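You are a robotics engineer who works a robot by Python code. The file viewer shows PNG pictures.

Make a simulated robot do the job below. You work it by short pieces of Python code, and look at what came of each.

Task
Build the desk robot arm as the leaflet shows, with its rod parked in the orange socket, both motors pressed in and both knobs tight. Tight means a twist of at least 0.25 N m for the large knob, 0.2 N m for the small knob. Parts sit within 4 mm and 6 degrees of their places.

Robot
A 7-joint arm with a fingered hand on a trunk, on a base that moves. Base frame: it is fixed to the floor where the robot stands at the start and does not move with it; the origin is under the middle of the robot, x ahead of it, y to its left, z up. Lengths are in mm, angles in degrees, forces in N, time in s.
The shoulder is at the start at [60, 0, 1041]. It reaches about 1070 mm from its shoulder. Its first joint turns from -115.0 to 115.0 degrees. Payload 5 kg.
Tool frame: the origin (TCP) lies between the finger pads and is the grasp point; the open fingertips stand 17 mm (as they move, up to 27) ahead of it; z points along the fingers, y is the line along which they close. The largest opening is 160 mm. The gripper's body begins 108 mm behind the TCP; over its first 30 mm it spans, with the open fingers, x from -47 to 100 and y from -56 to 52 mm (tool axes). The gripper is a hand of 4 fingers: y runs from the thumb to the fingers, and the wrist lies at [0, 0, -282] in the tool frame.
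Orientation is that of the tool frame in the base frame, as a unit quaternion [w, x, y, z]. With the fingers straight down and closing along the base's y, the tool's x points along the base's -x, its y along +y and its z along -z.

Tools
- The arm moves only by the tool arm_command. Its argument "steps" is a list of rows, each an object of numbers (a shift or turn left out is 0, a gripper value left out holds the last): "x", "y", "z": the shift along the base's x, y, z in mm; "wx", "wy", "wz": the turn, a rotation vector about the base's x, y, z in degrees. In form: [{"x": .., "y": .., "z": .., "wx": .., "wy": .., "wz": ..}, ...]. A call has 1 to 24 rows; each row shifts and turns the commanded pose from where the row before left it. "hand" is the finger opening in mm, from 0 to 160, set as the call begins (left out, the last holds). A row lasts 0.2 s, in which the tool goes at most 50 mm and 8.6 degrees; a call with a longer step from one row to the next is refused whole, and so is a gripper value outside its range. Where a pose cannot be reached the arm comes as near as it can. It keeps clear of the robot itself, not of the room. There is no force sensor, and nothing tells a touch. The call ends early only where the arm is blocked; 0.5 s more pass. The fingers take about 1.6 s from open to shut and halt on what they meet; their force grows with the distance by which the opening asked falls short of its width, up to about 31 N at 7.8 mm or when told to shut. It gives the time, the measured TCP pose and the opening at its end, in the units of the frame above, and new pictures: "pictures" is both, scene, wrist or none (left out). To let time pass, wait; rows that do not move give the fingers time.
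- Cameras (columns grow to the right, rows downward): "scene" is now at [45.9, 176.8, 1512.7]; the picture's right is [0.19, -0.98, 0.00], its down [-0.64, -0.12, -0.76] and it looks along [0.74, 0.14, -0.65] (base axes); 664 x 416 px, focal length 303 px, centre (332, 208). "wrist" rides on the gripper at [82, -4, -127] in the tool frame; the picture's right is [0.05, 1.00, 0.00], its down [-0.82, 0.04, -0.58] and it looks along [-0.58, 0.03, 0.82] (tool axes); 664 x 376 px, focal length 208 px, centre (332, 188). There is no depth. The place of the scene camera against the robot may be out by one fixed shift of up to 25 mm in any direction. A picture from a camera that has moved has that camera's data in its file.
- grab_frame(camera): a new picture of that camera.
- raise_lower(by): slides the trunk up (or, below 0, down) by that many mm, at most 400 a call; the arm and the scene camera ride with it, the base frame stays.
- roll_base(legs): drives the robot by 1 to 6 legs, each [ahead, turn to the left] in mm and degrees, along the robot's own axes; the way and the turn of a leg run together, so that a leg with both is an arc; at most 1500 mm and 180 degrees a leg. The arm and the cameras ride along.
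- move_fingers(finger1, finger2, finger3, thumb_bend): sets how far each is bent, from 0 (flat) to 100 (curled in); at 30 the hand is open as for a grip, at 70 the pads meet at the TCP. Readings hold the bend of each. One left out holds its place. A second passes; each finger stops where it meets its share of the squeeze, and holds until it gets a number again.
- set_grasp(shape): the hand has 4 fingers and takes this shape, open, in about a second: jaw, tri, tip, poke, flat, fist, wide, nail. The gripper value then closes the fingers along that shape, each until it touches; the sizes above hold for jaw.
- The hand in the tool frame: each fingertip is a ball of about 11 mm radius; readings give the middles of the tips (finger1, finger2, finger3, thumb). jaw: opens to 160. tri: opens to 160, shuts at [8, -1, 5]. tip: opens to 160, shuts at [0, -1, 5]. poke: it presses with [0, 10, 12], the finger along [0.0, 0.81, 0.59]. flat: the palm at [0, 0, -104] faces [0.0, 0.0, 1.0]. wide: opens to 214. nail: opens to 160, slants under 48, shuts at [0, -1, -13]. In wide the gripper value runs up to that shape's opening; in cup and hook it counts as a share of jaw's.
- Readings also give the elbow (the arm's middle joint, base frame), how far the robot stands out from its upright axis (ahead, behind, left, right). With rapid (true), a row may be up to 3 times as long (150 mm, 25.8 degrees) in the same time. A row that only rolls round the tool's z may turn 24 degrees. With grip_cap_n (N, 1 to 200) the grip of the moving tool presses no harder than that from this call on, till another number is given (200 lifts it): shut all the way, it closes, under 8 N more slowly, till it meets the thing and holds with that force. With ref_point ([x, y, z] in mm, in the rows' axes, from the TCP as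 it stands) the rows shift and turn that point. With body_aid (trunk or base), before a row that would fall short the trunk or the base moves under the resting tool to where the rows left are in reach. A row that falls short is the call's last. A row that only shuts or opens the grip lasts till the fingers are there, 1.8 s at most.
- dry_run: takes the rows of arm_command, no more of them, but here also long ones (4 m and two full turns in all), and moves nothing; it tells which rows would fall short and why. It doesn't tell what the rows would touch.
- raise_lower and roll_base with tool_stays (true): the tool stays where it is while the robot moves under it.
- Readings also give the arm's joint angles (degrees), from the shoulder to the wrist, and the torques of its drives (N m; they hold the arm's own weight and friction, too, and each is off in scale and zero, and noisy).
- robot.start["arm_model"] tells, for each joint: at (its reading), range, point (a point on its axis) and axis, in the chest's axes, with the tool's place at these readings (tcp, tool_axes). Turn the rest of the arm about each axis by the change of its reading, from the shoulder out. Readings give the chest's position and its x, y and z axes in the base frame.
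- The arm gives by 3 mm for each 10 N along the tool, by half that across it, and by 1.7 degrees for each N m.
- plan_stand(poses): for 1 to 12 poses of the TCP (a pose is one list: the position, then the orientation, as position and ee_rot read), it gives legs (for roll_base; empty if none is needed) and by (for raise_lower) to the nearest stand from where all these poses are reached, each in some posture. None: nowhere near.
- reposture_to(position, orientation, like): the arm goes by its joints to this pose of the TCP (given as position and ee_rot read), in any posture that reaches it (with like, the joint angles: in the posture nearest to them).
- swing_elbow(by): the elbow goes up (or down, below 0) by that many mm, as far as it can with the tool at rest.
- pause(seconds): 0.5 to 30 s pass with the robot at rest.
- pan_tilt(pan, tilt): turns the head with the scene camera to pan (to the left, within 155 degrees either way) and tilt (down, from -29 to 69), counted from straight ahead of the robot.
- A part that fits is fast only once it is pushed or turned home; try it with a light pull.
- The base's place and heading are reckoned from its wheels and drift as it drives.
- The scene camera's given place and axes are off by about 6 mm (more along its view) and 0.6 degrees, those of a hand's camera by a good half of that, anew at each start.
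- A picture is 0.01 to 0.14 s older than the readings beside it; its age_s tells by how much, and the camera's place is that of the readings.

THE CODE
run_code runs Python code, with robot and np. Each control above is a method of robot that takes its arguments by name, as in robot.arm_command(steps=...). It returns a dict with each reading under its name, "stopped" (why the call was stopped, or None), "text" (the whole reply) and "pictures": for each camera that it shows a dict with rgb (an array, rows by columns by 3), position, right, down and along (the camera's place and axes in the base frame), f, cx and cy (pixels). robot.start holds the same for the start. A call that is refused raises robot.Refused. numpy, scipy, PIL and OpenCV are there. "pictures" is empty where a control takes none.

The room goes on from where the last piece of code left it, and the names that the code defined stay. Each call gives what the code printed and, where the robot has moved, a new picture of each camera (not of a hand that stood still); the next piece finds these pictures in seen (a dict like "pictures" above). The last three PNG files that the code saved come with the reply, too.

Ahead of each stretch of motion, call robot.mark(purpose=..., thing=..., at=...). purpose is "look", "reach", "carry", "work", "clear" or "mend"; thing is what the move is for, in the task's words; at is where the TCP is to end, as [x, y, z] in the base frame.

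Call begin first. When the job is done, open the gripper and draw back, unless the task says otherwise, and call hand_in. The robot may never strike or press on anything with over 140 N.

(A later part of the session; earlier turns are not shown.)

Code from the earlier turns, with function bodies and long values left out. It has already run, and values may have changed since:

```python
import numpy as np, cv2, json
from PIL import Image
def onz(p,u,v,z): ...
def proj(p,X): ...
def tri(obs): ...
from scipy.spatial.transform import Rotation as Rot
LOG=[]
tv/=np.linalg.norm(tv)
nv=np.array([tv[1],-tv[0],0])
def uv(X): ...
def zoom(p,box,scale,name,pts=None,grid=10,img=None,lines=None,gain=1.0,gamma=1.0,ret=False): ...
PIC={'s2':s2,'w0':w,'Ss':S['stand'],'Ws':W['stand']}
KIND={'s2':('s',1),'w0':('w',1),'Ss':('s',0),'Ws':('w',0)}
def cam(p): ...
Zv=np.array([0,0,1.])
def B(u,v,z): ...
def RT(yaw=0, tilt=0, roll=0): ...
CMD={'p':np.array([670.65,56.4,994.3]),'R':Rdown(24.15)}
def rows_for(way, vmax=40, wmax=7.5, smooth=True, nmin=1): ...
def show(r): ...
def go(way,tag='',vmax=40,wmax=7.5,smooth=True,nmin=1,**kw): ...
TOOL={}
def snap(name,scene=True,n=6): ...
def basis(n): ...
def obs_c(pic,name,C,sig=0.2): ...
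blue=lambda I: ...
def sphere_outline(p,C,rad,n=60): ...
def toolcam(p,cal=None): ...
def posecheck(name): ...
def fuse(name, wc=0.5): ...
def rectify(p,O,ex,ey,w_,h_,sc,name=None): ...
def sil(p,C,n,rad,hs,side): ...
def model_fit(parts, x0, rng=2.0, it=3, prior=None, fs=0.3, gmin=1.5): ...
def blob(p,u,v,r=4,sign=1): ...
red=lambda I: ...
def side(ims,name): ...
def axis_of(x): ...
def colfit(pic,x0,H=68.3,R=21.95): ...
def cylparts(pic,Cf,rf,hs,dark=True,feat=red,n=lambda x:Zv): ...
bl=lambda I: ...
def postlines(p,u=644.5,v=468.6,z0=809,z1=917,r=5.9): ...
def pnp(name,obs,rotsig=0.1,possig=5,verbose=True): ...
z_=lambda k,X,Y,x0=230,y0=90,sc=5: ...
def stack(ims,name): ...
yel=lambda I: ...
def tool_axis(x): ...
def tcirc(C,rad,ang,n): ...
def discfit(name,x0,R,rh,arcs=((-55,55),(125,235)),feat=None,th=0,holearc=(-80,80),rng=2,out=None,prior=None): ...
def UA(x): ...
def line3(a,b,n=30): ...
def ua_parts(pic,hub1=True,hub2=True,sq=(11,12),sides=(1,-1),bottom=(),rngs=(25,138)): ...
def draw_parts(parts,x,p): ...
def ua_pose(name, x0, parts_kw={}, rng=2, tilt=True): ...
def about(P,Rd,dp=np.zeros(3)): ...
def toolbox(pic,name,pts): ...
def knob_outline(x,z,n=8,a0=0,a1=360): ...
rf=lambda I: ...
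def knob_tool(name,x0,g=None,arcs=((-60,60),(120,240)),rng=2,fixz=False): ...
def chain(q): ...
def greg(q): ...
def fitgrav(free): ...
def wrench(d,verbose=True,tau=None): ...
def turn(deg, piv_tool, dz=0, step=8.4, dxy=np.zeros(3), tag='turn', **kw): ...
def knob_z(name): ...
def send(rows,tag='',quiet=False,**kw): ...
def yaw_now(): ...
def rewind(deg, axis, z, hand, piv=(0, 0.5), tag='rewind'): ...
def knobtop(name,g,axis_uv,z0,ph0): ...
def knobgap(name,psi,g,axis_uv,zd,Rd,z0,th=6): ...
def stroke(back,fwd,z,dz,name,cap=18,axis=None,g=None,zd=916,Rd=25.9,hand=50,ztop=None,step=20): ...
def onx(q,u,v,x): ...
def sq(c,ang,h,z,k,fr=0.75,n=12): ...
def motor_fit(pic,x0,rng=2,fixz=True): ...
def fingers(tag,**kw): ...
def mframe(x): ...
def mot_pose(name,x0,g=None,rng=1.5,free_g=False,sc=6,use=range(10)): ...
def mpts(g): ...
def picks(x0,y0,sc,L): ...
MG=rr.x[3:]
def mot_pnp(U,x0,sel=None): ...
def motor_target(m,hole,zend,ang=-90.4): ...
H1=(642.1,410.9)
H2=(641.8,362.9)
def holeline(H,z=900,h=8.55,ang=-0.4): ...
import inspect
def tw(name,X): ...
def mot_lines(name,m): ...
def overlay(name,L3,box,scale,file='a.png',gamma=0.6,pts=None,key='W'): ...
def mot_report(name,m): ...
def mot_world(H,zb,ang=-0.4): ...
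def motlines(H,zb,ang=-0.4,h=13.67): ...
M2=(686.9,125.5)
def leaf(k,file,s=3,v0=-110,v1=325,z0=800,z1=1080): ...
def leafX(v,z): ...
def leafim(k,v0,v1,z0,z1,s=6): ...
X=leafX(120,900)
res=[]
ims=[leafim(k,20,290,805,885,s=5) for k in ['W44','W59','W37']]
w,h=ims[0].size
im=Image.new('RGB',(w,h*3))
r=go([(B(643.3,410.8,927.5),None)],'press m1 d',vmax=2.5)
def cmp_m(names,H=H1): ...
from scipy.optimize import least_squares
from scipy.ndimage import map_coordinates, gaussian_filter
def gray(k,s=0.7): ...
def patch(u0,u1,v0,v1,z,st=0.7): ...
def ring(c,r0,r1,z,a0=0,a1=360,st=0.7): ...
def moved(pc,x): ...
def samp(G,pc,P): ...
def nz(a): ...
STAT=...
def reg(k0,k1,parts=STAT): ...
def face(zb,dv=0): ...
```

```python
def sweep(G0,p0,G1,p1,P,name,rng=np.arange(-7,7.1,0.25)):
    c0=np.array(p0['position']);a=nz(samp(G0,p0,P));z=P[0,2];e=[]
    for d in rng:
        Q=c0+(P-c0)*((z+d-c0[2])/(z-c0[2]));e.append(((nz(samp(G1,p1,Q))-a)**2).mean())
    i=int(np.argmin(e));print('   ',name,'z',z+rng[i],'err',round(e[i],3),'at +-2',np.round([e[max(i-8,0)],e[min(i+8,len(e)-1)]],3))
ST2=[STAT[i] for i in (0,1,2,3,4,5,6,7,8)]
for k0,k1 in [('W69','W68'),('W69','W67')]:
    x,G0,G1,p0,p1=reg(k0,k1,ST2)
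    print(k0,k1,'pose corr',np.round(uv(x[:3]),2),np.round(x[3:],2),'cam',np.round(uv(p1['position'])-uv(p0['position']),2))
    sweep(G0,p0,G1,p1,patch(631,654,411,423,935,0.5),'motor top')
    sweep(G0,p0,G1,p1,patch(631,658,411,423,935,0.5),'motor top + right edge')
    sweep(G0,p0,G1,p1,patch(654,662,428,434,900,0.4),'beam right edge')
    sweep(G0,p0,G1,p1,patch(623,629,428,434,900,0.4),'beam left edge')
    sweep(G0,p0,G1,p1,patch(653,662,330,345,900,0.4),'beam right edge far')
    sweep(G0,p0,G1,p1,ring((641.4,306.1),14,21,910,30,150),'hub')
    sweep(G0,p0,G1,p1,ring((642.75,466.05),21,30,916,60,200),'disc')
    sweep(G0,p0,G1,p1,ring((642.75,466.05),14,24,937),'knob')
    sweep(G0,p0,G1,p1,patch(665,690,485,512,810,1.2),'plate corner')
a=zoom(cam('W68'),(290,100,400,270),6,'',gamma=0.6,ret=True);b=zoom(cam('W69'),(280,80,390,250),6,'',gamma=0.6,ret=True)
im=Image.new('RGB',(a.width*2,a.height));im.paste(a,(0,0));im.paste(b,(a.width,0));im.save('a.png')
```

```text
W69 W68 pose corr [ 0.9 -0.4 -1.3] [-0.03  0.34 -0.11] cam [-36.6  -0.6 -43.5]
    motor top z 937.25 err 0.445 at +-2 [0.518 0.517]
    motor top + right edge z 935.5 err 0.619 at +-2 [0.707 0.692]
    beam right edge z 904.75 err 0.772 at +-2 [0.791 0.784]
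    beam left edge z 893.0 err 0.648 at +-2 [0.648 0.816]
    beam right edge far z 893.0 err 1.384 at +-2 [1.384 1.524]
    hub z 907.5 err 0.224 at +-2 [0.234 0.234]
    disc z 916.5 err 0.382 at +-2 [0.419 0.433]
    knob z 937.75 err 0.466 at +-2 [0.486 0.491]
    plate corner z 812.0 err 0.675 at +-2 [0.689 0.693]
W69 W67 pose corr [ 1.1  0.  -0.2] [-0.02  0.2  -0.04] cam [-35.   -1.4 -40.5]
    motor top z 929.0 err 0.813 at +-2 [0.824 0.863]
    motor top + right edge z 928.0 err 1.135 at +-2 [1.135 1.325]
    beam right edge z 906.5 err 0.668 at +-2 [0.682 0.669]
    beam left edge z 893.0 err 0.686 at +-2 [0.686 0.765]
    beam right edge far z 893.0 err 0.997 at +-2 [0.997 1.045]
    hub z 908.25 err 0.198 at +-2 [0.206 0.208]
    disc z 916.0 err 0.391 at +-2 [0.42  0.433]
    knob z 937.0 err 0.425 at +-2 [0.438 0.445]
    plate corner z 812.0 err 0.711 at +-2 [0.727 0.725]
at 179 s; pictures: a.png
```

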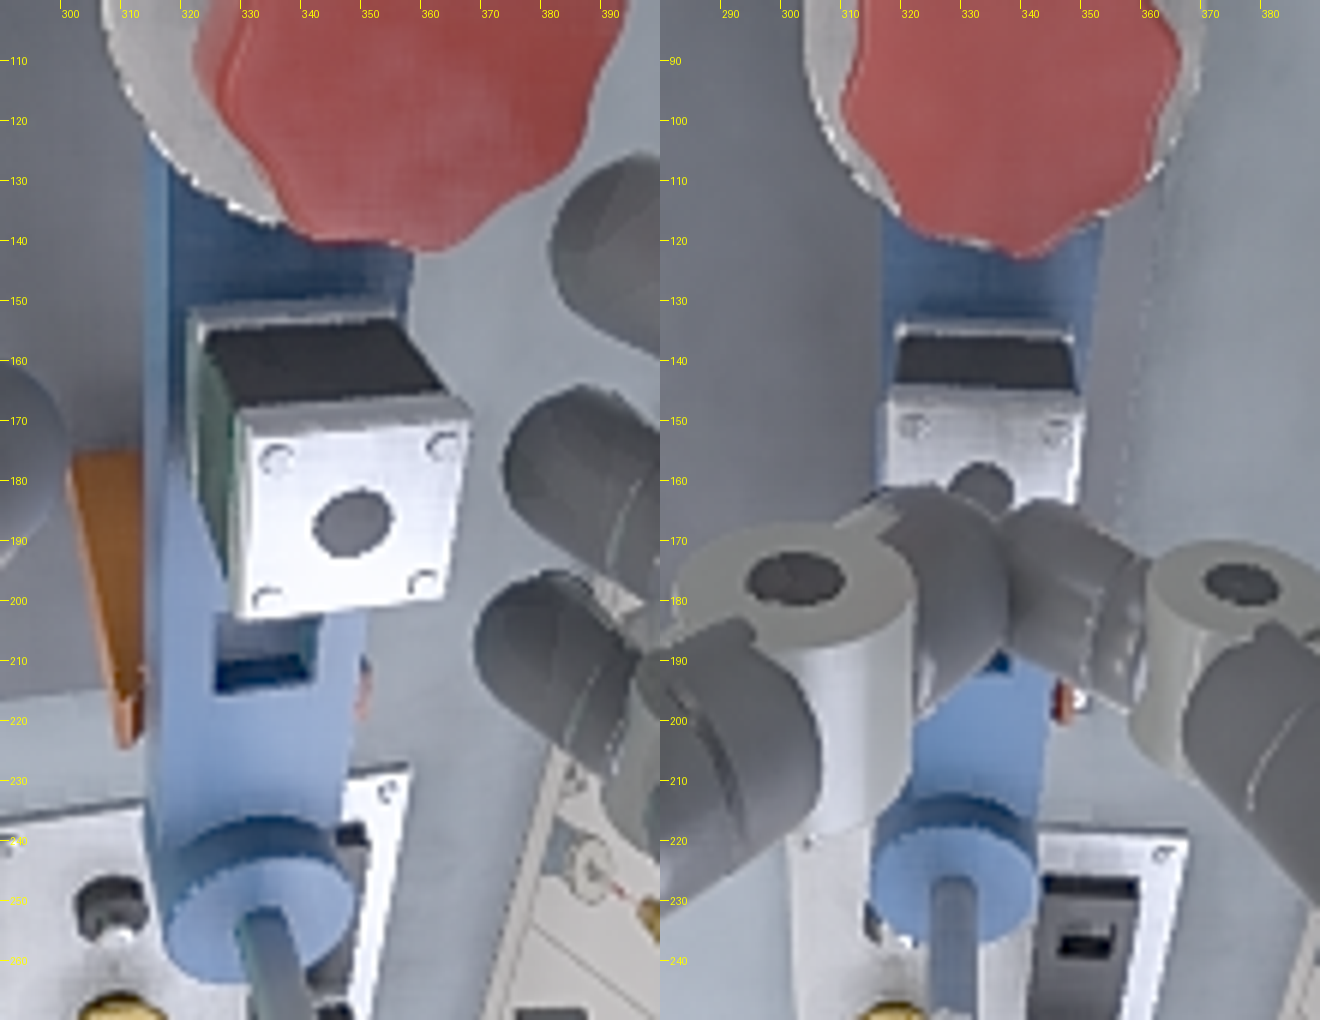

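```python
x,G0,G1,p0,p1=reg('W69','W68',ST2)
def edge_u(pc,G,u0,v0,v1,z,ch,w=3,n=8):
    out=[]
    for v in np.linspace(v0,v1,n):
        us=np.arange(u0-w,u0+w,0.05);P=us[:,None]*nv+v*tv+z*Zv;s=samp(G,pc,P)@np.array(ch,float)
        g=np.abs(np.gradient(s));g=np.maximum(g-0.5*g.max(),0);out.append((g*us).sum()/g.sum())
    return np.mean(out),np.std(out)
for nm,u0,v0,v1,ch in [('right near',658.3,429,436,(1,0,0)),('left near',626.3,429,436,(0,1,0))]:
    for z in (896,900,904):
        a=edge_u(p0,G0,u0,v0,v1,z,ch,w=2.2);b=edge_u(p1,G1,u0,v0,v1,z,ch,w=2.2)
        print(nm,z,np.round(a,2),np.round(b,2))
# motor top points
U0=picks(280,80,6,[((914-660),427),((1054-660),433)]);U1=picks(305,140,14,[(435,513),(825,485)])
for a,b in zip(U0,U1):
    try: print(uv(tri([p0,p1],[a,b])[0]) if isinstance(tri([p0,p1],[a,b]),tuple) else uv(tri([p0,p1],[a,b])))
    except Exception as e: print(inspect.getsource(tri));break
print(uv(np.array(p0['position'])),uv(np.array(p1['position'])))
```

```text
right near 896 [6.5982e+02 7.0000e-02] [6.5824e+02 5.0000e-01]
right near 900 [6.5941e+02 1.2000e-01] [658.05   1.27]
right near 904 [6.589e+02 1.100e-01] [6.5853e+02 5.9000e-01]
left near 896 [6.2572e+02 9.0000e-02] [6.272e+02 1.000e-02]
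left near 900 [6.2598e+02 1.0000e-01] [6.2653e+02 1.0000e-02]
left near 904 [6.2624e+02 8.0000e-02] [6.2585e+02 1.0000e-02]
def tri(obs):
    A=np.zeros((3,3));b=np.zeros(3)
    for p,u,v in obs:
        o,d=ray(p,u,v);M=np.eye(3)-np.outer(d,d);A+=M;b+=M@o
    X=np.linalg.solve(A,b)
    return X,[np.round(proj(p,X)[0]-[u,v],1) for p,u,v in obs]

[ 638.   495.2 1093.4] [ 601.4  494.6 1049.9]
at 179 s; pictures: none, as the robot has not moved
```

```python
r=go([(B(643.3,410.8,958),None)],'ease off',vmax=10,quiet=True)
robot.mark(purpose='work',thing='first motor (light pull to try it)',at=list(B(643.3,410.8,936)))
r=send([dict(x=0)],'open',hand=48,quiet=True);show(r)
r=go([(B(643.3,410.8,932),None)],'down beside m1',vmax=12)
r=send([dict(x=0)]*2,'pinch m1',hand=0,grip_cap_n=14);wrench(r)
snap('74',scene=False);fuse('74',0.3)
r=go([(B(643.3,410.8,935.5),None)],'pull m1',vmax=2,nmin=2);wrench(r)
snap('75',scene=False);fuse('75',0.0)
cmp_m(['74','75'])
```

```text
t 181.5 uvz [642.  412.3 957.3] err [-1.3  1.5 -0.7] rot err [ 0.16  0.03 -0.06] open 46.9 stopped None
  q [-17.6, 47.2, 52.4, 70.7, -64.5, 93.8, 39.3] tau [0.1, -27.34, 7.12, -9.23, -0.13, -0.13, 0.07] chest z 1039.9
  tips [[29.4, 124.2, -14.6], [0.8, 33.9, 6.1], [-30.1, 123.7, -14.6], [-0.2, -35.6, 3.5]] [1.0, 58.0, 2.0, 58.0]
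t 182.7 uvz [643.  410.5 930.9] err [-0.3 -0.3 -1.1] rot err [ 0.06  0.1  -0.06] open 46.9 stopped None
  q [-17.3, 48.5, 52.0, 72.9, -64.1, 90.2, 41.7] tau [0.1, -28.71, 7.69, -9.24, -0.05, -0.23, 0.11] chest z 1039.9
  tips [[29.4, 124.2, -14.6], [0.8, 33.9, 6.1], [-30.1, 123.7, -14.6], [-0.2, -35.6, 3.5]] [1.0, 58.0, 2.0, 58.0]
t 184.6 uvz [642.9 410.5 930.8] err [-0.4 -0.3 -1.2] rot err [ 0.1  -0.06 -0.06] open 23.5 stopped None
  q [-17.3, 48.5, 52.0, 73.0, -64.1, 90.1, 41.8] tau [0.04, -28.61, 7.87, -9.23, -0.19, -0.26, 0.08] chest z 1039.9
  tips [[30.5, 108.0, -3.4], [-0.3, 21.2, 5.7], [-29.4, 108.3, -2.0], [0.2, -24.2, 4.0]] [16.0, 65.0, 16.0, 64.0]
pinch m1 F(u,v,z) [-0.1 -0.1 -1.2] M [-0.    0.07 -0.  ] dtau [ 0.09 -0.82  0.31 -0.38 -0.09 -0.09  0.  ]
t 185.4 uvz [642.9 410.4 931.3] err [-0.4 -0.4 -4.2] rot err [ 0.1  -0.06  0.03] open 23.5 stopped None
  q [-17.3, 48.3, 52.0, 73.0, -64.0, 90.1, 41.7] tau [1.12, -31.31, 9.07, -10.81, -0.28, -0.1, 0.1] chest z 1039.8
  tips [[29.3, 95.3, 4.2], [-0.3, 21.2, 5.7], [-30.3, 95.3, 4.8], [0.2, -24.2, 4.0]] [27.0, 65.0, 27.0, 64.0]
pull m1 F(u,v,z) [-0.2  1.1 -6.7] M [-0.09  0.02  0.02] dtau [ 1.17 -3.56  1.54 -1.93 -0.18  0.07  0.02]
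at 185 s; pictures: scene, wrist, a.png
```

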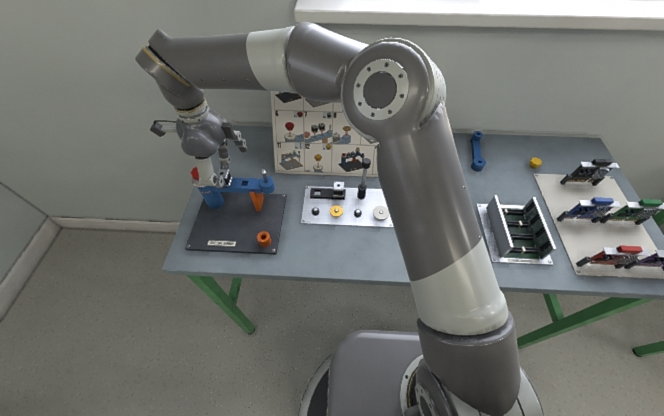

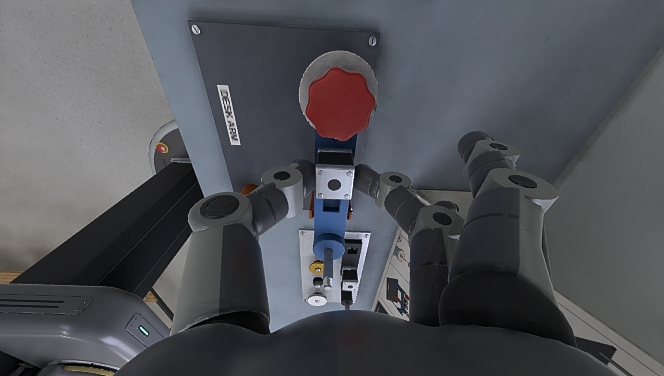

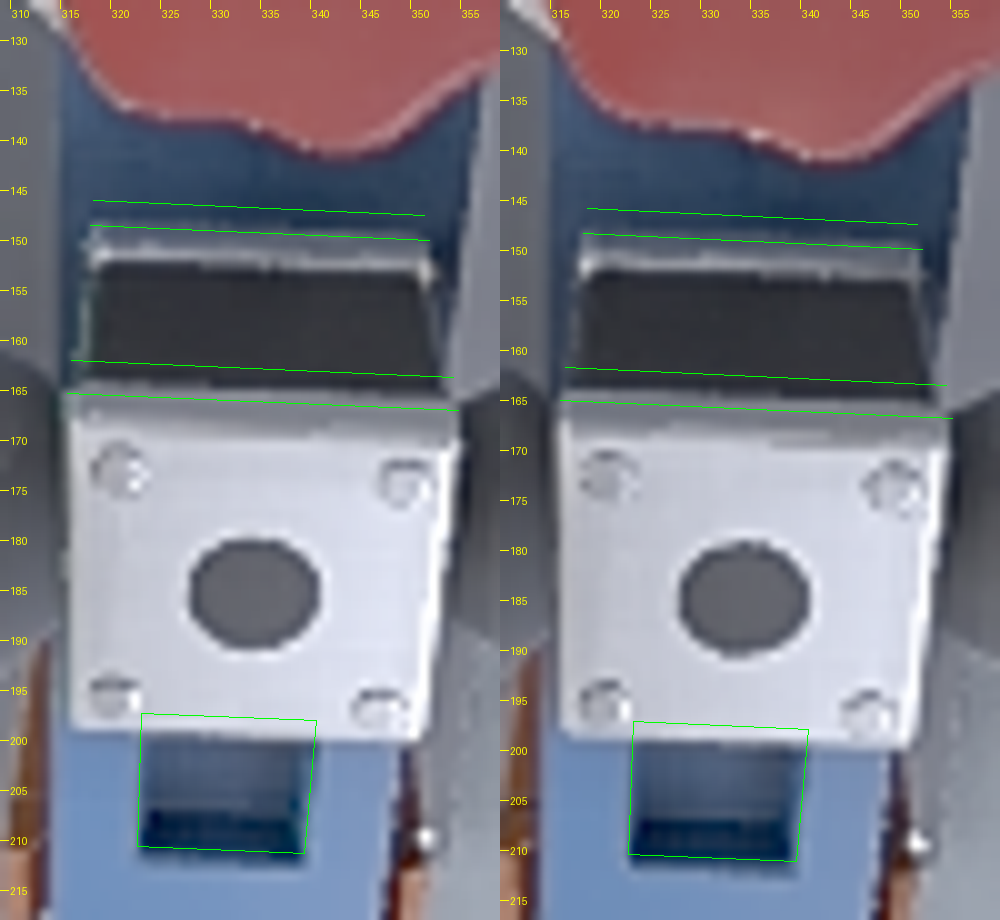

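```python
R2=RT(89.5,-6,0)
Rmid=RT(0,0,0)
way=[(B(643.3,408,975),RT(-82,0,0)),(B(655,300,1010),RT(-20,0,0)),(B(678,180,985),RT(55,-4,0)),(B(687,127,925),RT(87,-6,0)),(B(687,126,885),R2)]
rows,_,_=rows_for(way,40,8.3);print(len(rows))
big=[]
p=CMD['p'];R=CMD['R']
for P,Rn in way+[(B(687,126,845),R2),(B(687,126,900),R2),(B(660,250,1010),R2),(B(642,363,1000),R2),(B(642,363,925),R2)]:
    d=P-p;w=np.degrees((Rn*R.inv()).as_rotvec());big.append(dict(x=float(d[0]),y=float(d[1]),z=float(d[2]),wx=float(w[0]),wy=float(w[1]),wz=float(w[2])));p=P;R=Rn
print(robot.dry_run(steps=big[:6])['text']);print(robot.dry_run(steps=big)['text'])
for d in LOG[-40:]:
    print(d['tag'],np.round(uv(np.array(d['position']))),d['joint angles'])
```

```text
24
every row is in reach
fingertips at the last pose, as now bent (base frame): [[498.0, 333.0, 843.0], [554.0, 390.0, 837.0], [474.0, 387.0, 836.0], [595.0, 408.0, 839.0]]
every row is in reach
fingertips at the last pose, as now bent (base frame): [[359.0, 530.0, 923.0], [415.0, 587.0, 917.0], [335.0, 584.0, 916.0], [456.0, 605.0, 919.0]]
rewind open [643. 466. 940.] [-34.3, 48.3, 30.8, 59.8, -50.7, 92.1, 169.7]
rewind [642. 465. 940.] [-23.1, 57.3, 59.5, 59.9, -78.3, 101.7, -162.5]
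grip knob [642. 467. 941.] [-23.2, 57.3, 59.4, 59.6, -78.3, 101.9, -162.3]
knob turn [644. 466. 940.] [-34.0, 48.8, 31.7, 59.2, -51.7, 93.2, 165.6]
rewind open [644. 467. 940.] [-34.1, 48.8, 31.7, 59.2, -51.8, 93.1, 165.4]
rewind [643. 467. 941.] [-23.1, 57.1, 59.2, 60.1, -78.1, 101.3, -162.4]
grip knob [642. 465. 940.] [-23.2, 57.2, 59.2, 60.0, -78.1, 101.4, -162.1]
knob turn [643. 467. 938.] [-33.0, 49.0, 33.3, 59.8, -52.4, 92.5, 166.3]
rewind open [643. 467. 938.] [-33.0, 49.1, 33.3, 59.7, -52.5, 92.6, 166.0]
rewind [643. 467. 939.] [-22.8, 58.0, 60.7, 59.7, -79.7, 102.2, -162.7]
grip knob [643. 467. 939.] [-22.8, 58.0, 60.7, 59.7, -79.6, 102.2, -162.2]
knob turn [641. 466. 937.] [-25.4, 54.6, 52.4, 60.2, -70.8, 98.2, 3.8]
firm [641. 466. 937.] [-25.3, 54.6, 52.4, 60.3, -70.8, 98.1, 3.7]
knob tighten [641. 466. 937.] [-25.5, 54.3, 51.9, 60.4, -70.2, 97.7, 9.3]
knob tighten [641. 466. 937.] [-25.7, 54.1, 51.0, 60.1, -69.1, 97.6, 29.0]
release red [643. 465. 938.] [-25.8, 54.1, 50.9, 60.0, -69.1, 97.9, 29.5]
clear red [620. 453. 991.] [-24.2, 47.7, 51.5, 63.4, -66.6, 100.4, 31.6]
fingers [620. 453. 991.] [-24.3, 47.8, 51.5, 63.2, -66.6, 100.7, 31.4]
over m1 [686. 185. 884.] [14.6, 38.4, 56.5, 101.3, -58.0, 69.7, 37.1]
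at m1 [689. 185. 841.] [12.9, 42.2, 54.1, 102.6, -60.9, 65.3, 41.6]
grip m1 [685. 185. 842.] [13.0, 42.1, 54.3, 102.7, -60.5, 65.6, 41.3]
thumb back [689. 185. 841.] [12.9, 42.2, 54.1, 102.6, -60.9, 65.3, 41.5]
finger in [689. 185. 843.] [13.0, 42.1, 54.2, 102.6, -60.9, 65.3, 41.5]
thumb firm [685. 186. 844.] [13.0, 42.0, 54.3, 102.7, -60.7, 65.4, 41.5]
lift m1 [688. 185. 887.] [14.4, 38.3, 56.3, 100.8, -57.8, 70.0, 36.7]
m1 over hole [634. 411. 946.] [-17.2, 40.6, 52.4, 85.0, -69.4, 79.7, 56.4]
motor1 in [634. 411. 932.] [-17.4, 41.4, 51.9, 85.8, -69.6, 78.0, 57.7]
motor1 down [638. 410. 929.] [-16.9, 42.0, 52.6, 86.1, -70.9, 77.7, 58.6]
m1 release [633. 411. 926.] [-16.9, 42.2, 52.6, 86.2, -70.7, 77.7, 58.7]
over motor1 [644. 412. 964.] [-17.7, 46.8, 52.4, 70.1, -64.4, 94.8, 38.5]
shut tips [643. 412. 964.] [-17.6, 46.7, 52.4, 70.3, -64.3, 94.7, 38.6]
press m1 [643. 411. 954.] [-17.5, 47.3, 52.1, 71.1, -64.0, 93.1, 39.6]
press m1 b [642. 411. 954.] [-17.5, 47.2, 52.1, 71.3, -63.9, 92.7, 39.8]
press m1 c [642. 410. 954.] [-17.6, 47.2, 52.1, 71.5, -63.9, 92.3, 40.1]
press m1 d [642. 411. 952.] [-17.1, 47.8, 53.1, 71.6, -65.0, 92.5, 40.7]
ease off [642. 412. 957.] [-17.6, 47.2, 52.4, 70.7, -64.5, 93.9, 39.2]
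open [642. 412. 957.] [-17.6, 47.2, 52.4, 70.7, -64.5, 93.8, 39.3]
down beside m1 [643. 410. 931.] [-17.3, 48.5, 52.0, 72.9, -64.1, 90.2, 41.7]
pinch m1 [643. 410. 931.] [-17.3, 48.5, 52.0, 73.0, -64.1, 90.1, 41.8]
pull m1 [643. 410. 931.] [-17.3, 48.3, 52.0, 73.0, -64.0, 90.1, 41.7]
at 185 s; pictures: scene, wrist
```

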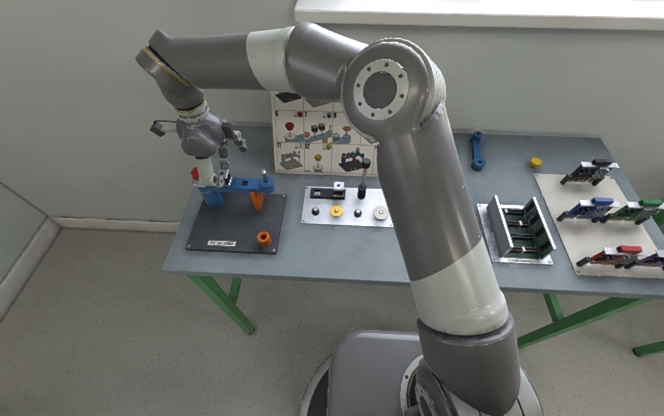

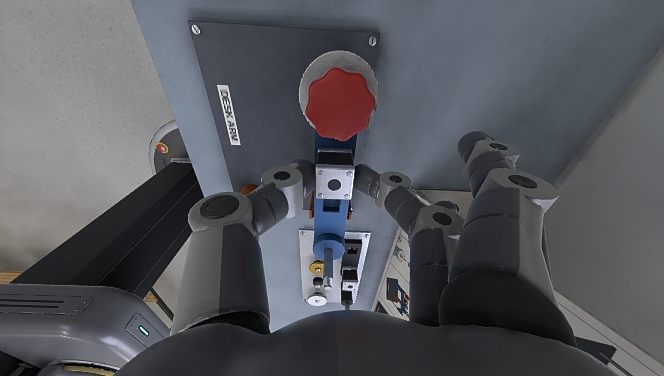

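```python
robot.mark(purpose='clear',thing='first motor',at=list(B(643.3,408,975)))
r=send([dict(x=0)],'release m1',hand=50,grip_cap_n=200,quiet=True)
robot.mark(purpose='reach',thing='second motor',at=list(B(687,125.5,846)))
r=go(way,'to m2',vmax=40,wmax=8.3)
wrench(r);snap('76');fuse('76',0.4)
overlay('76',mot_world(M2,815.7,-0.5),(290,110,380,200),9)
```

```text
t 192.3 uvz [683.9 125.7 883. ] err [-3.1 -0.3 -2. ] rot err [ 0.11  0.05 -0.09] open 49.4 stopped None
  q [26.0, 49.7, 72.1, 101.9, -79.8, 88.1, -143.0] tau [-0.63, -21.42, 10.15, -6.59, 0.08, 0.16, 0.09] chest z 1041.6
  tips [[29.8, 125.1, -15.1], [-0.3, 34.7, 5.8], [-29.5, 122.0, -12.3], [-0.3, -37.1, 4.6]] [1.0, 58.0, 2.0, 58.0]
to m2 F(u,v,z) [ 0.3 -0.7 -0.7] M [0.1  0.05 0.02] dtau [-0.58 -0.42  0.39 -0.01  0.07  0.01  0.02]
at 192 s; pictures: scene, wrist, a.png
```

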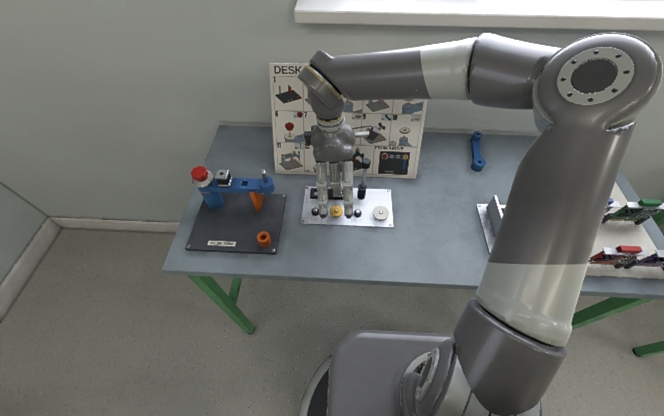

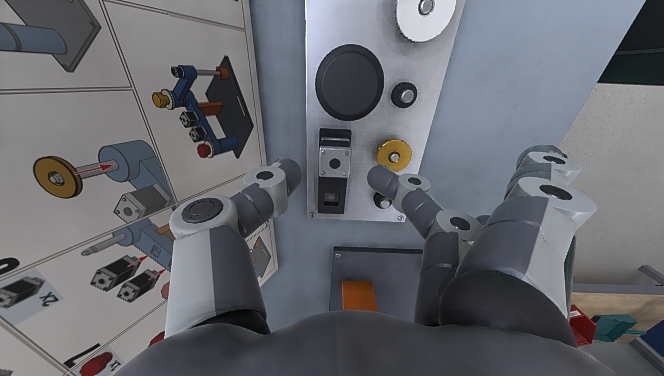

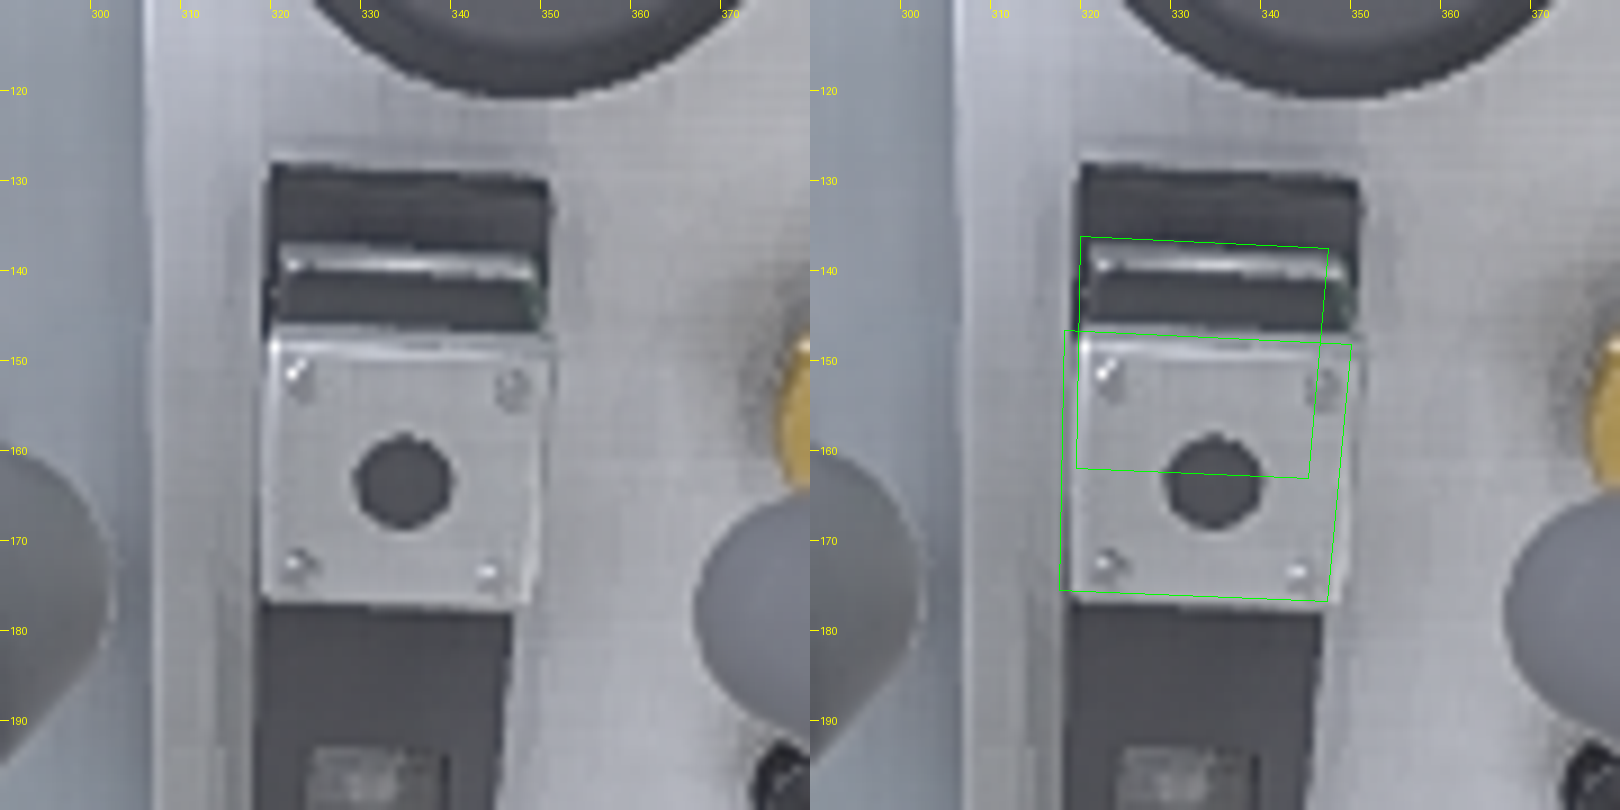

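```python
q=toolcam(PIC['W76'])
T=TOOL['76']
c=onz(cam('W76'),290+404/9,110+482/9,848.8)
print('motor top centre',uv(np.array(c).ravel()[:3]),'tcp',uv(T['fp']))
print('in tool',T['fR'].inv().apply(np.array(c).ravel()[:3]-T['fp']))
leafim('W76',-10,250,800,990,s=5).save('a.png')
zoom(cam('W76'),(340,0,470,215),6,'b.png',gamma=0.8)
```

```text
motor top centre [685.5 126.4 848.8] tcp [686. 126. 884.]
in tool [-4.01858146  0.41998739 34.96375733]
at 192 s; pictures: a.png, b.png
```

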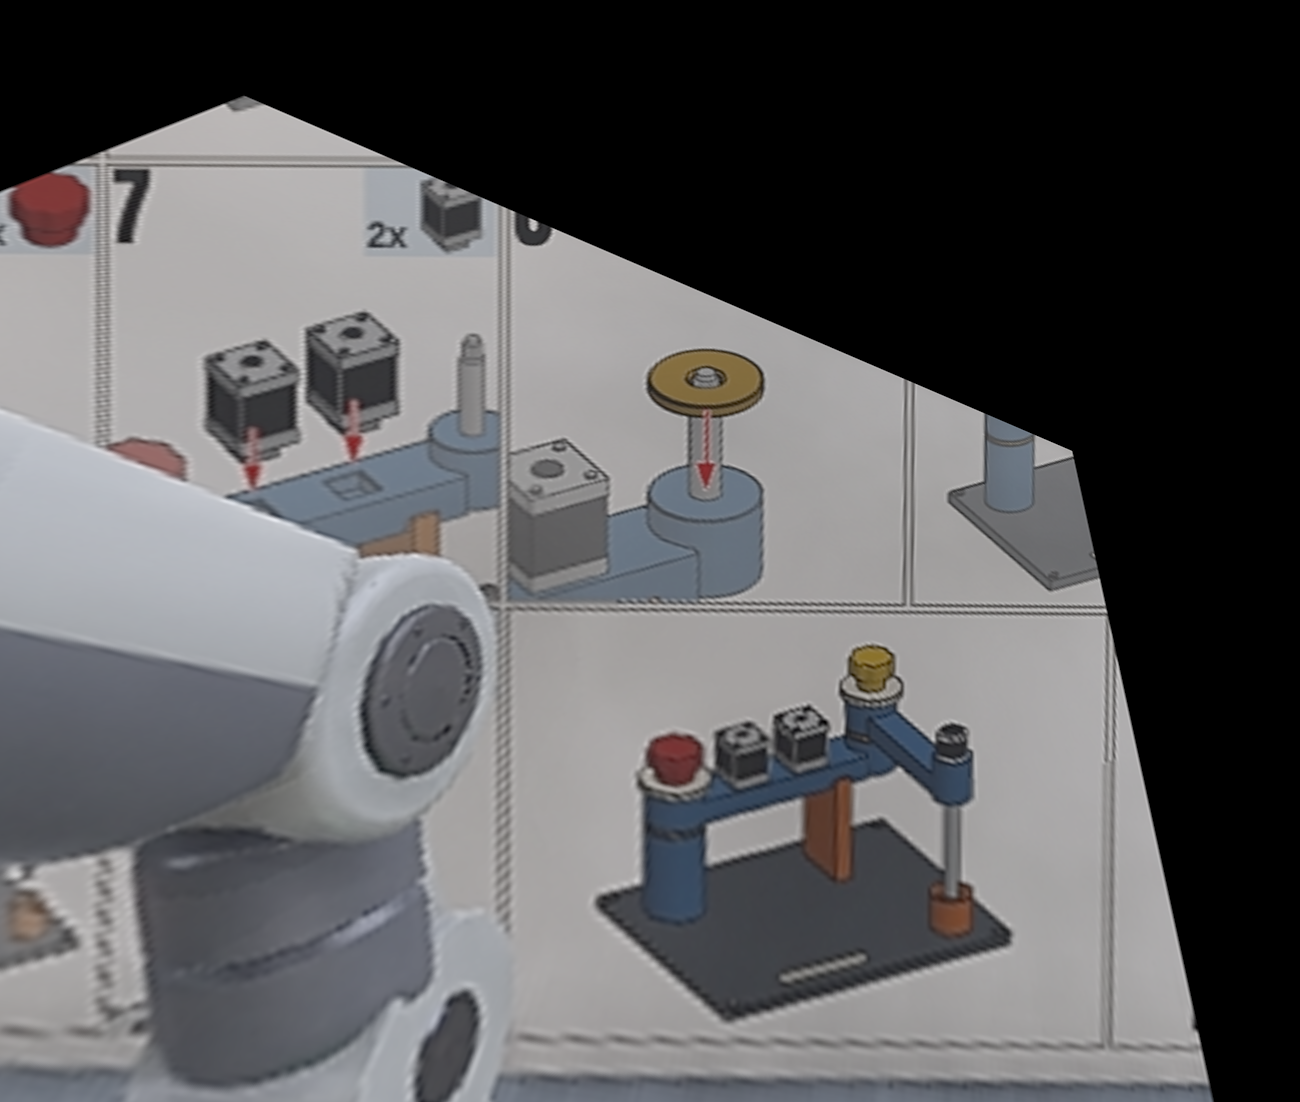

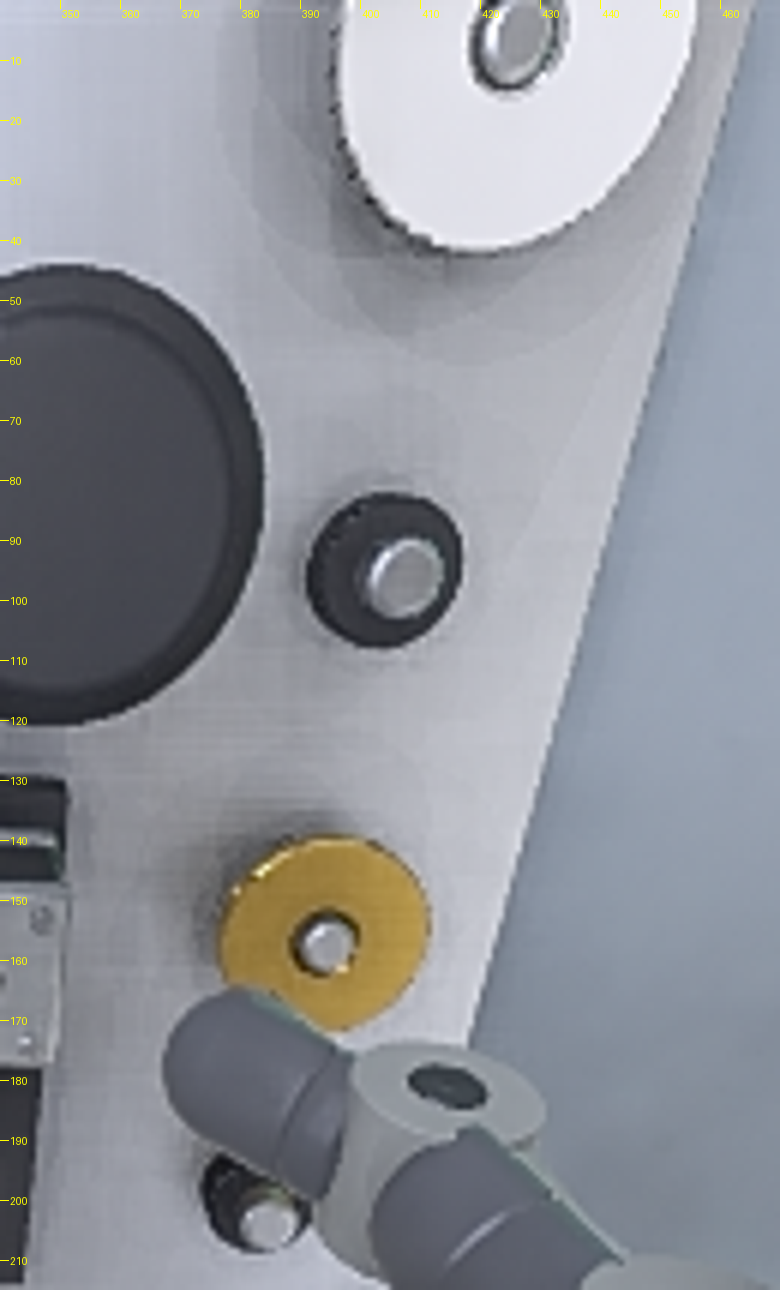

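```python
r=go([(B(685.4,126.9,845.5),R2)],'at m2',vmax=14)
r=send([dict(x=0)]*2,'grip m2',hand=0,grip_cap_n=24);wrench(r)
robot.mark(purpose='carry',thing='second motor',at=list(B(641.8,362.9,932)))
r=go([(B(685.4,126.9,858),None),(B(685.4,128,880),None)],'lift m2',vmax=10)
wrench(r);snap('77');fuse('77',0.4)
zoom(cam('W77'),(300,135,370,215),13,'a.png',gamma=0.9,grid=5)
```

```text
t 193.6 uvz [684.8 126.6 844.5] err [-0.6 -0.3 -1. ] rot err [ 0.01  0.11 -0.09] open 49.4 stopped None
  q [24.5, 52.4, 69.2, 103.5, -81.4, 84.0, -139.1] tau [0.29, -22.07, 9.96, -5.74, 0.0, 0.02, 0.09] chest z 1041.6
  tips [[29.8, 125.1, -15.1], [-0.3, 34.7, 5.8], [-29.5, 122.0, -12.3], [-0.3, -37.1, 4.6]] [1.0, 58.0, 2.0, 58.0]
t 195.7 uvz [685.  126.4 844.5] err [-0.4 -0.5 -1. ] rot err [ 0.11  0.05 -0.09] open 24.1 stopped None
  q [24.5, 52.3, 69.2, 103.5, -81.5, 83.9, -139.1] tau [-0.2, -22.19, 10.76, -6.21, 0.06, 0.27, 0.07] chest z 1041.6
  tips [[29.7, 107.5, -1.9], [0.3, 20.6, 6.2], [-30.2, 108.7, -1.9], [0.4, -23.0, 3.6]] [17.0, 65.0, 14.0, 64.0]
grip m2 F(u,v,z) [ 0.5 -0.2 -2.1] M [ 0.04  0.03 -0.  ] dtau [-0.15 -0.5   0.81 -0.21  0.06  0.12  0.  ]
t 197.2 uvz [685.6 127.9 877.9] err [ 0.2 -0.1 -2.1] rot err [ 0.11  0.05 -0.09] open 23.9 stopped None
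  q [25.5, 49.8, 71.6, 102.1, -79.7, 87.4, -142.3] tau [-0.34, -21.42, 10.09, -6.91, -0.04, 0.14, 0.12] chest z 1041.8
  tips [[29.5, 94.9, 5.1], [0.3, 20.6, 6.2], [-30.2, 97.4, 4.7], [0.4, -23.0, 3.6]] [27.0, 65.0, 25.0, 64.0]
lift m2 F(u,v,z) [-0.2 -0.5 -0.9] M [0.09 0.01 0.05] dtau [-0.29 -0.35  0.34 -0.37 -0.05 -0.01  0.05]
at 197 s; pictures: scene, wrist, a.png
```

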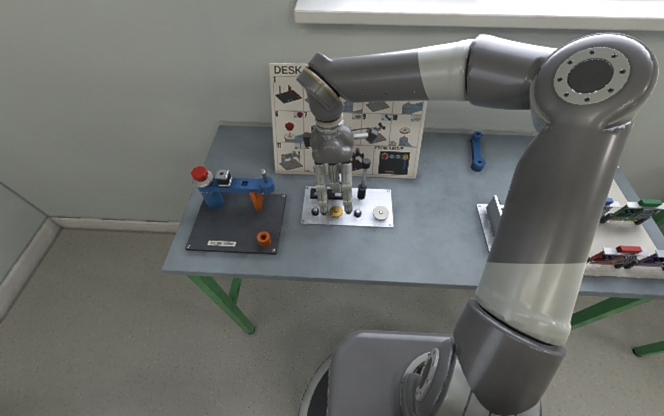

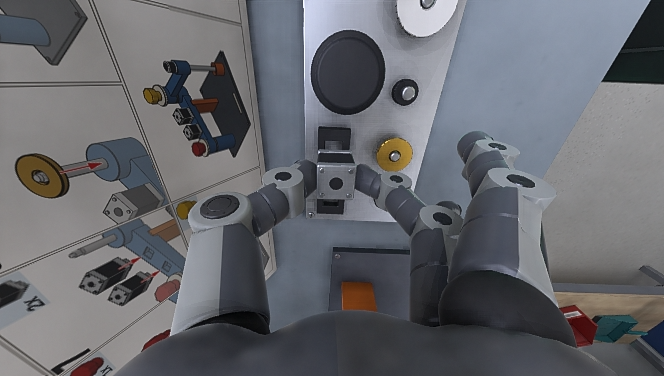

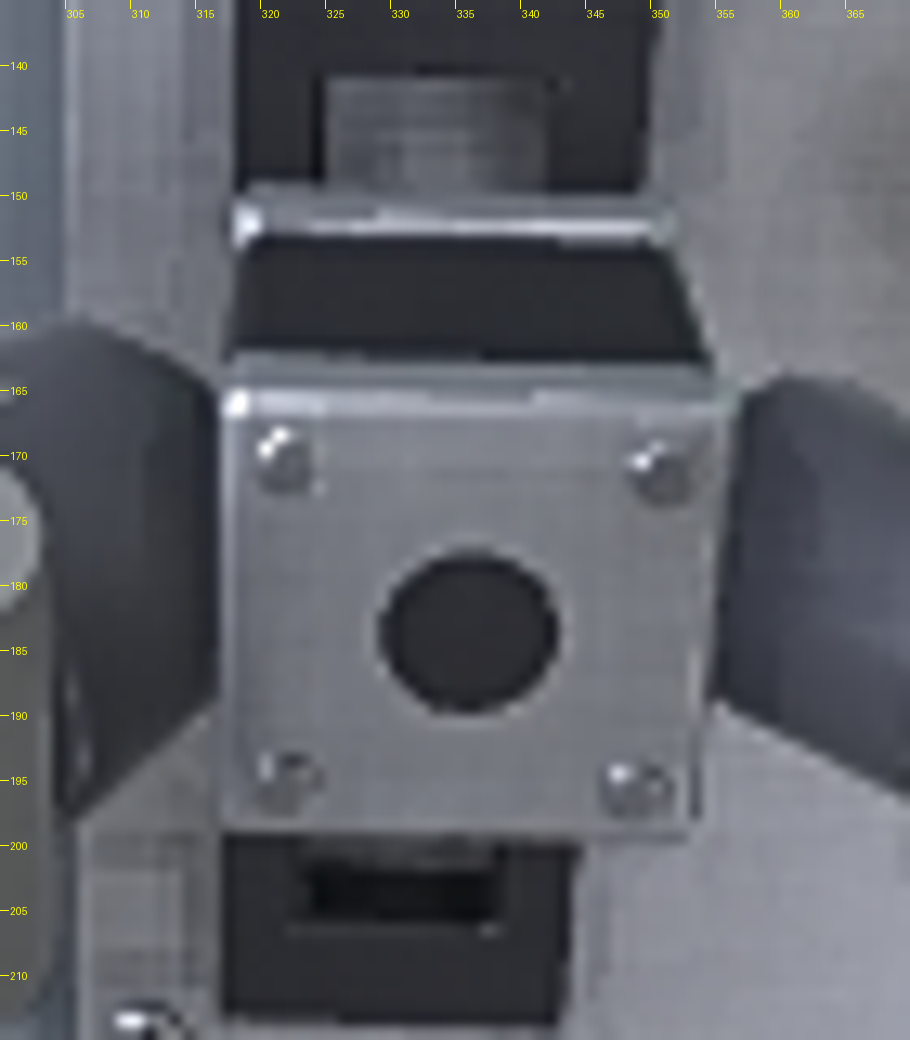

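```python
U=picks(300,135,13,[(286,464),(661,476),(289,783),(636,793),(469,633),(236,180),(672,195),(220,352),(735,366)])
q=toolcam(PIC['W77'])
m77=mot_pnp(U,[0,0,-4,0,-6,0])
ML=mot_report('77',m77)
overlay('77',ML,(300,135,370,215),11)
Pt,Rt=motor_target(m77,H2,910,ang=89.6)
print(uv(Pt),np.round(np.degrees((Rt*R2.inv()).as_rotvec()),2))
```

```text
motor pose [ 2.38  0.59 -6.25  1.57 -5.35 -0.55] rms 0.22
top [685.  126.6 885.6] bottom [685.9 126.3 852.8] peg end [686.2 126.2 841.6] lean u,v deg [-1.6  0.5] yaw -179.8
[642.2 364.7 947.5] [-0.03  1.67 -0.53]
at 197 s; pictures: a.png
```

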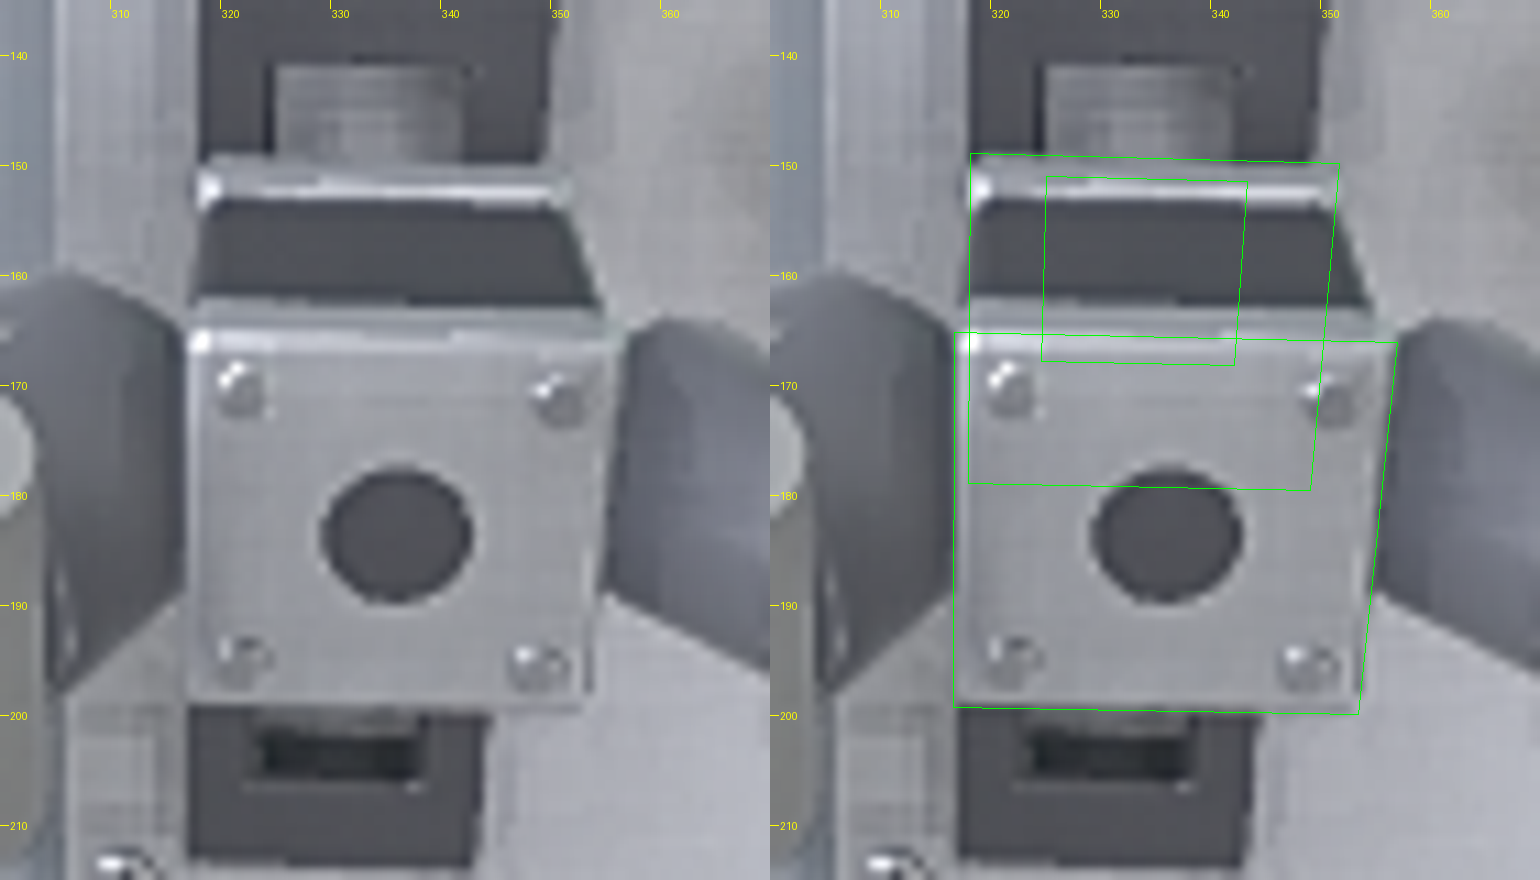

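```python
MG0=MG.copy();MG=MG0*1.01
m77=mot_pnp(U,m77)
Pt,Rt=motor_target(m77,H2,912,ang=89.6);c=uv(Pt)+[0.7,-0.2,0];print(c)
r=go([(B(682,160,950),None),(B(660,270,1010),Rt),(B(645,345,1005),Rt),(B(c[0],c[1],975),Rt),(B(*c),Rt)],'m2 over hole',vmax=34)
wrench(r);snap('78');fuse('78',0.3)
ML=mot_report('78',m77)
overlay('78',ML+holeline(H2)+mot_world(H1,902.2),(300,110,375,240),7.5)
```

```text
motor pose [ 1.56  0.65 -5.03  1.57 -5.34 -0.55] rms 0.22
[643.  363.8 950.8]
t 199.9 uvz [642.6 363.8 950.7] err [-0.4  0.  -0.1] rot err [0.09 0.17 0.04] open 23.8 stopped None
  q [-9.5, 52.9, 66.0, 74.0, -80.9, 105.6, -140.6] tau [0.12, -27.25, 10.17, -7.34, 0.18, 0.13, 0.1] chest z 1041.7
  tips [[29.5, 94.9, 5.1], [0.3, 20.6, 6.2], [-30.2, 97.4, 4.7], [0.4, -23.0, 3.6]] [27.0, 65.0, 25.0, 64.0]
m2 over hole F(u,v,z) [ 0.4 -0.1 -1.4] M [-0.09  0.11  0.02] dtau [ 0.17 -0.73  0.82 -0.05  0.04 -0.06  0.03]
top [642.  363.7 956. ] bottom [642.  363.8 923.2] peg end [641.9 363.8 912. ] lean u,v deg [ 0.  -0.2] yaw 179.6
at 200 s; pictures: scene, wrist, a.png
```

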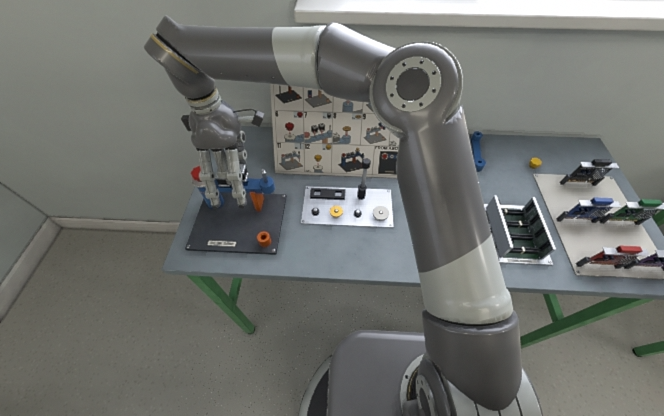

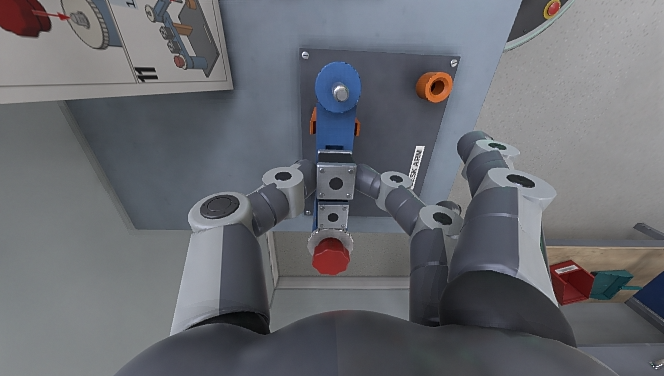

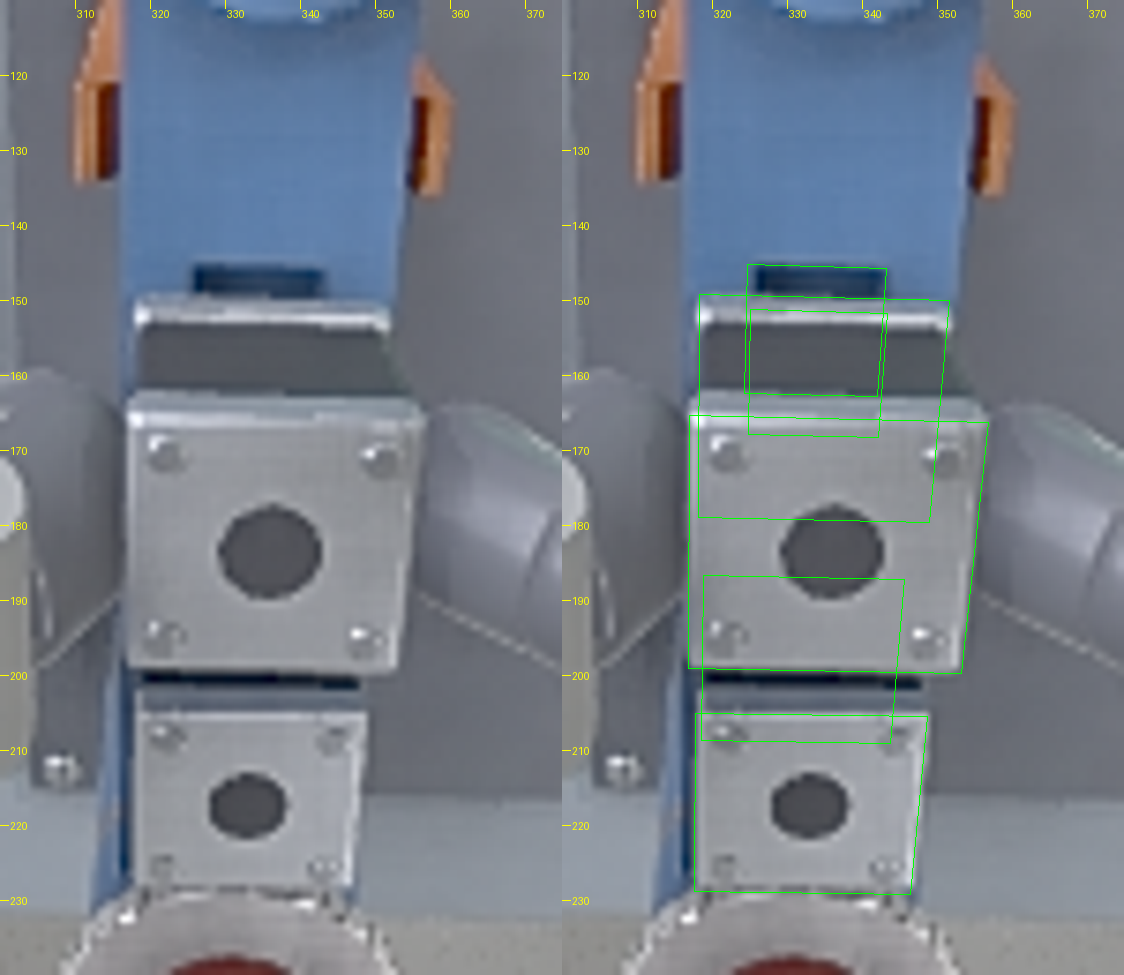

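```python
c=uv(CMD['p'])+[-0.5,-0.8,0]
r=go([(B(c[0],c[1],942),None),(B(c[0],c[1],934.5),None)],'m2 in',vmax=4)
wrench(r);snap('79',scene=False);fuse('79',0.3)
ML=mot_report('79',m77)
overlay('79',ML+holeline(H2)+mot_world(H1,902.2),(300,110,375,240),7.5)
```

```text
t 201.4 uvz [641.5 364.1 932.9] err [-1.   1.1 -1.6] rot err [-0.01  0.23  0.03] open 22.6 stopped None
  q [-8.9, 53.9, 65.9, 75.7, -80.7, 103.2, -138.8] tau [0.54, -26.83, 9.45, -7.15, -0.05, 0.0, 0.13] chest z 1041.6
  tips [[29.5, 94.9, 5.1], [0.0, 18.9, 5.2], [-30.2, 97.4, 4.7], [-0.2, -21.6, 2.7]] [27.0, 67.0, 25.0, 64.0]
m2 in F(u,v,z) [-0.5  0.2  0.1] M [-0.09  0.09  0.05] dtau [ 0.59 -0.29 -0.12 -0.02 -0.19 -0.19  0.06]
top [641.9 362.6 938.6] bottom [641.8 362.6 905.8] peg end [641.8 362.7 894.6] lean u,v deg [0.2 0. ] yaw 179.6
at 201 s; pictures: scene, wrist, a.png
```

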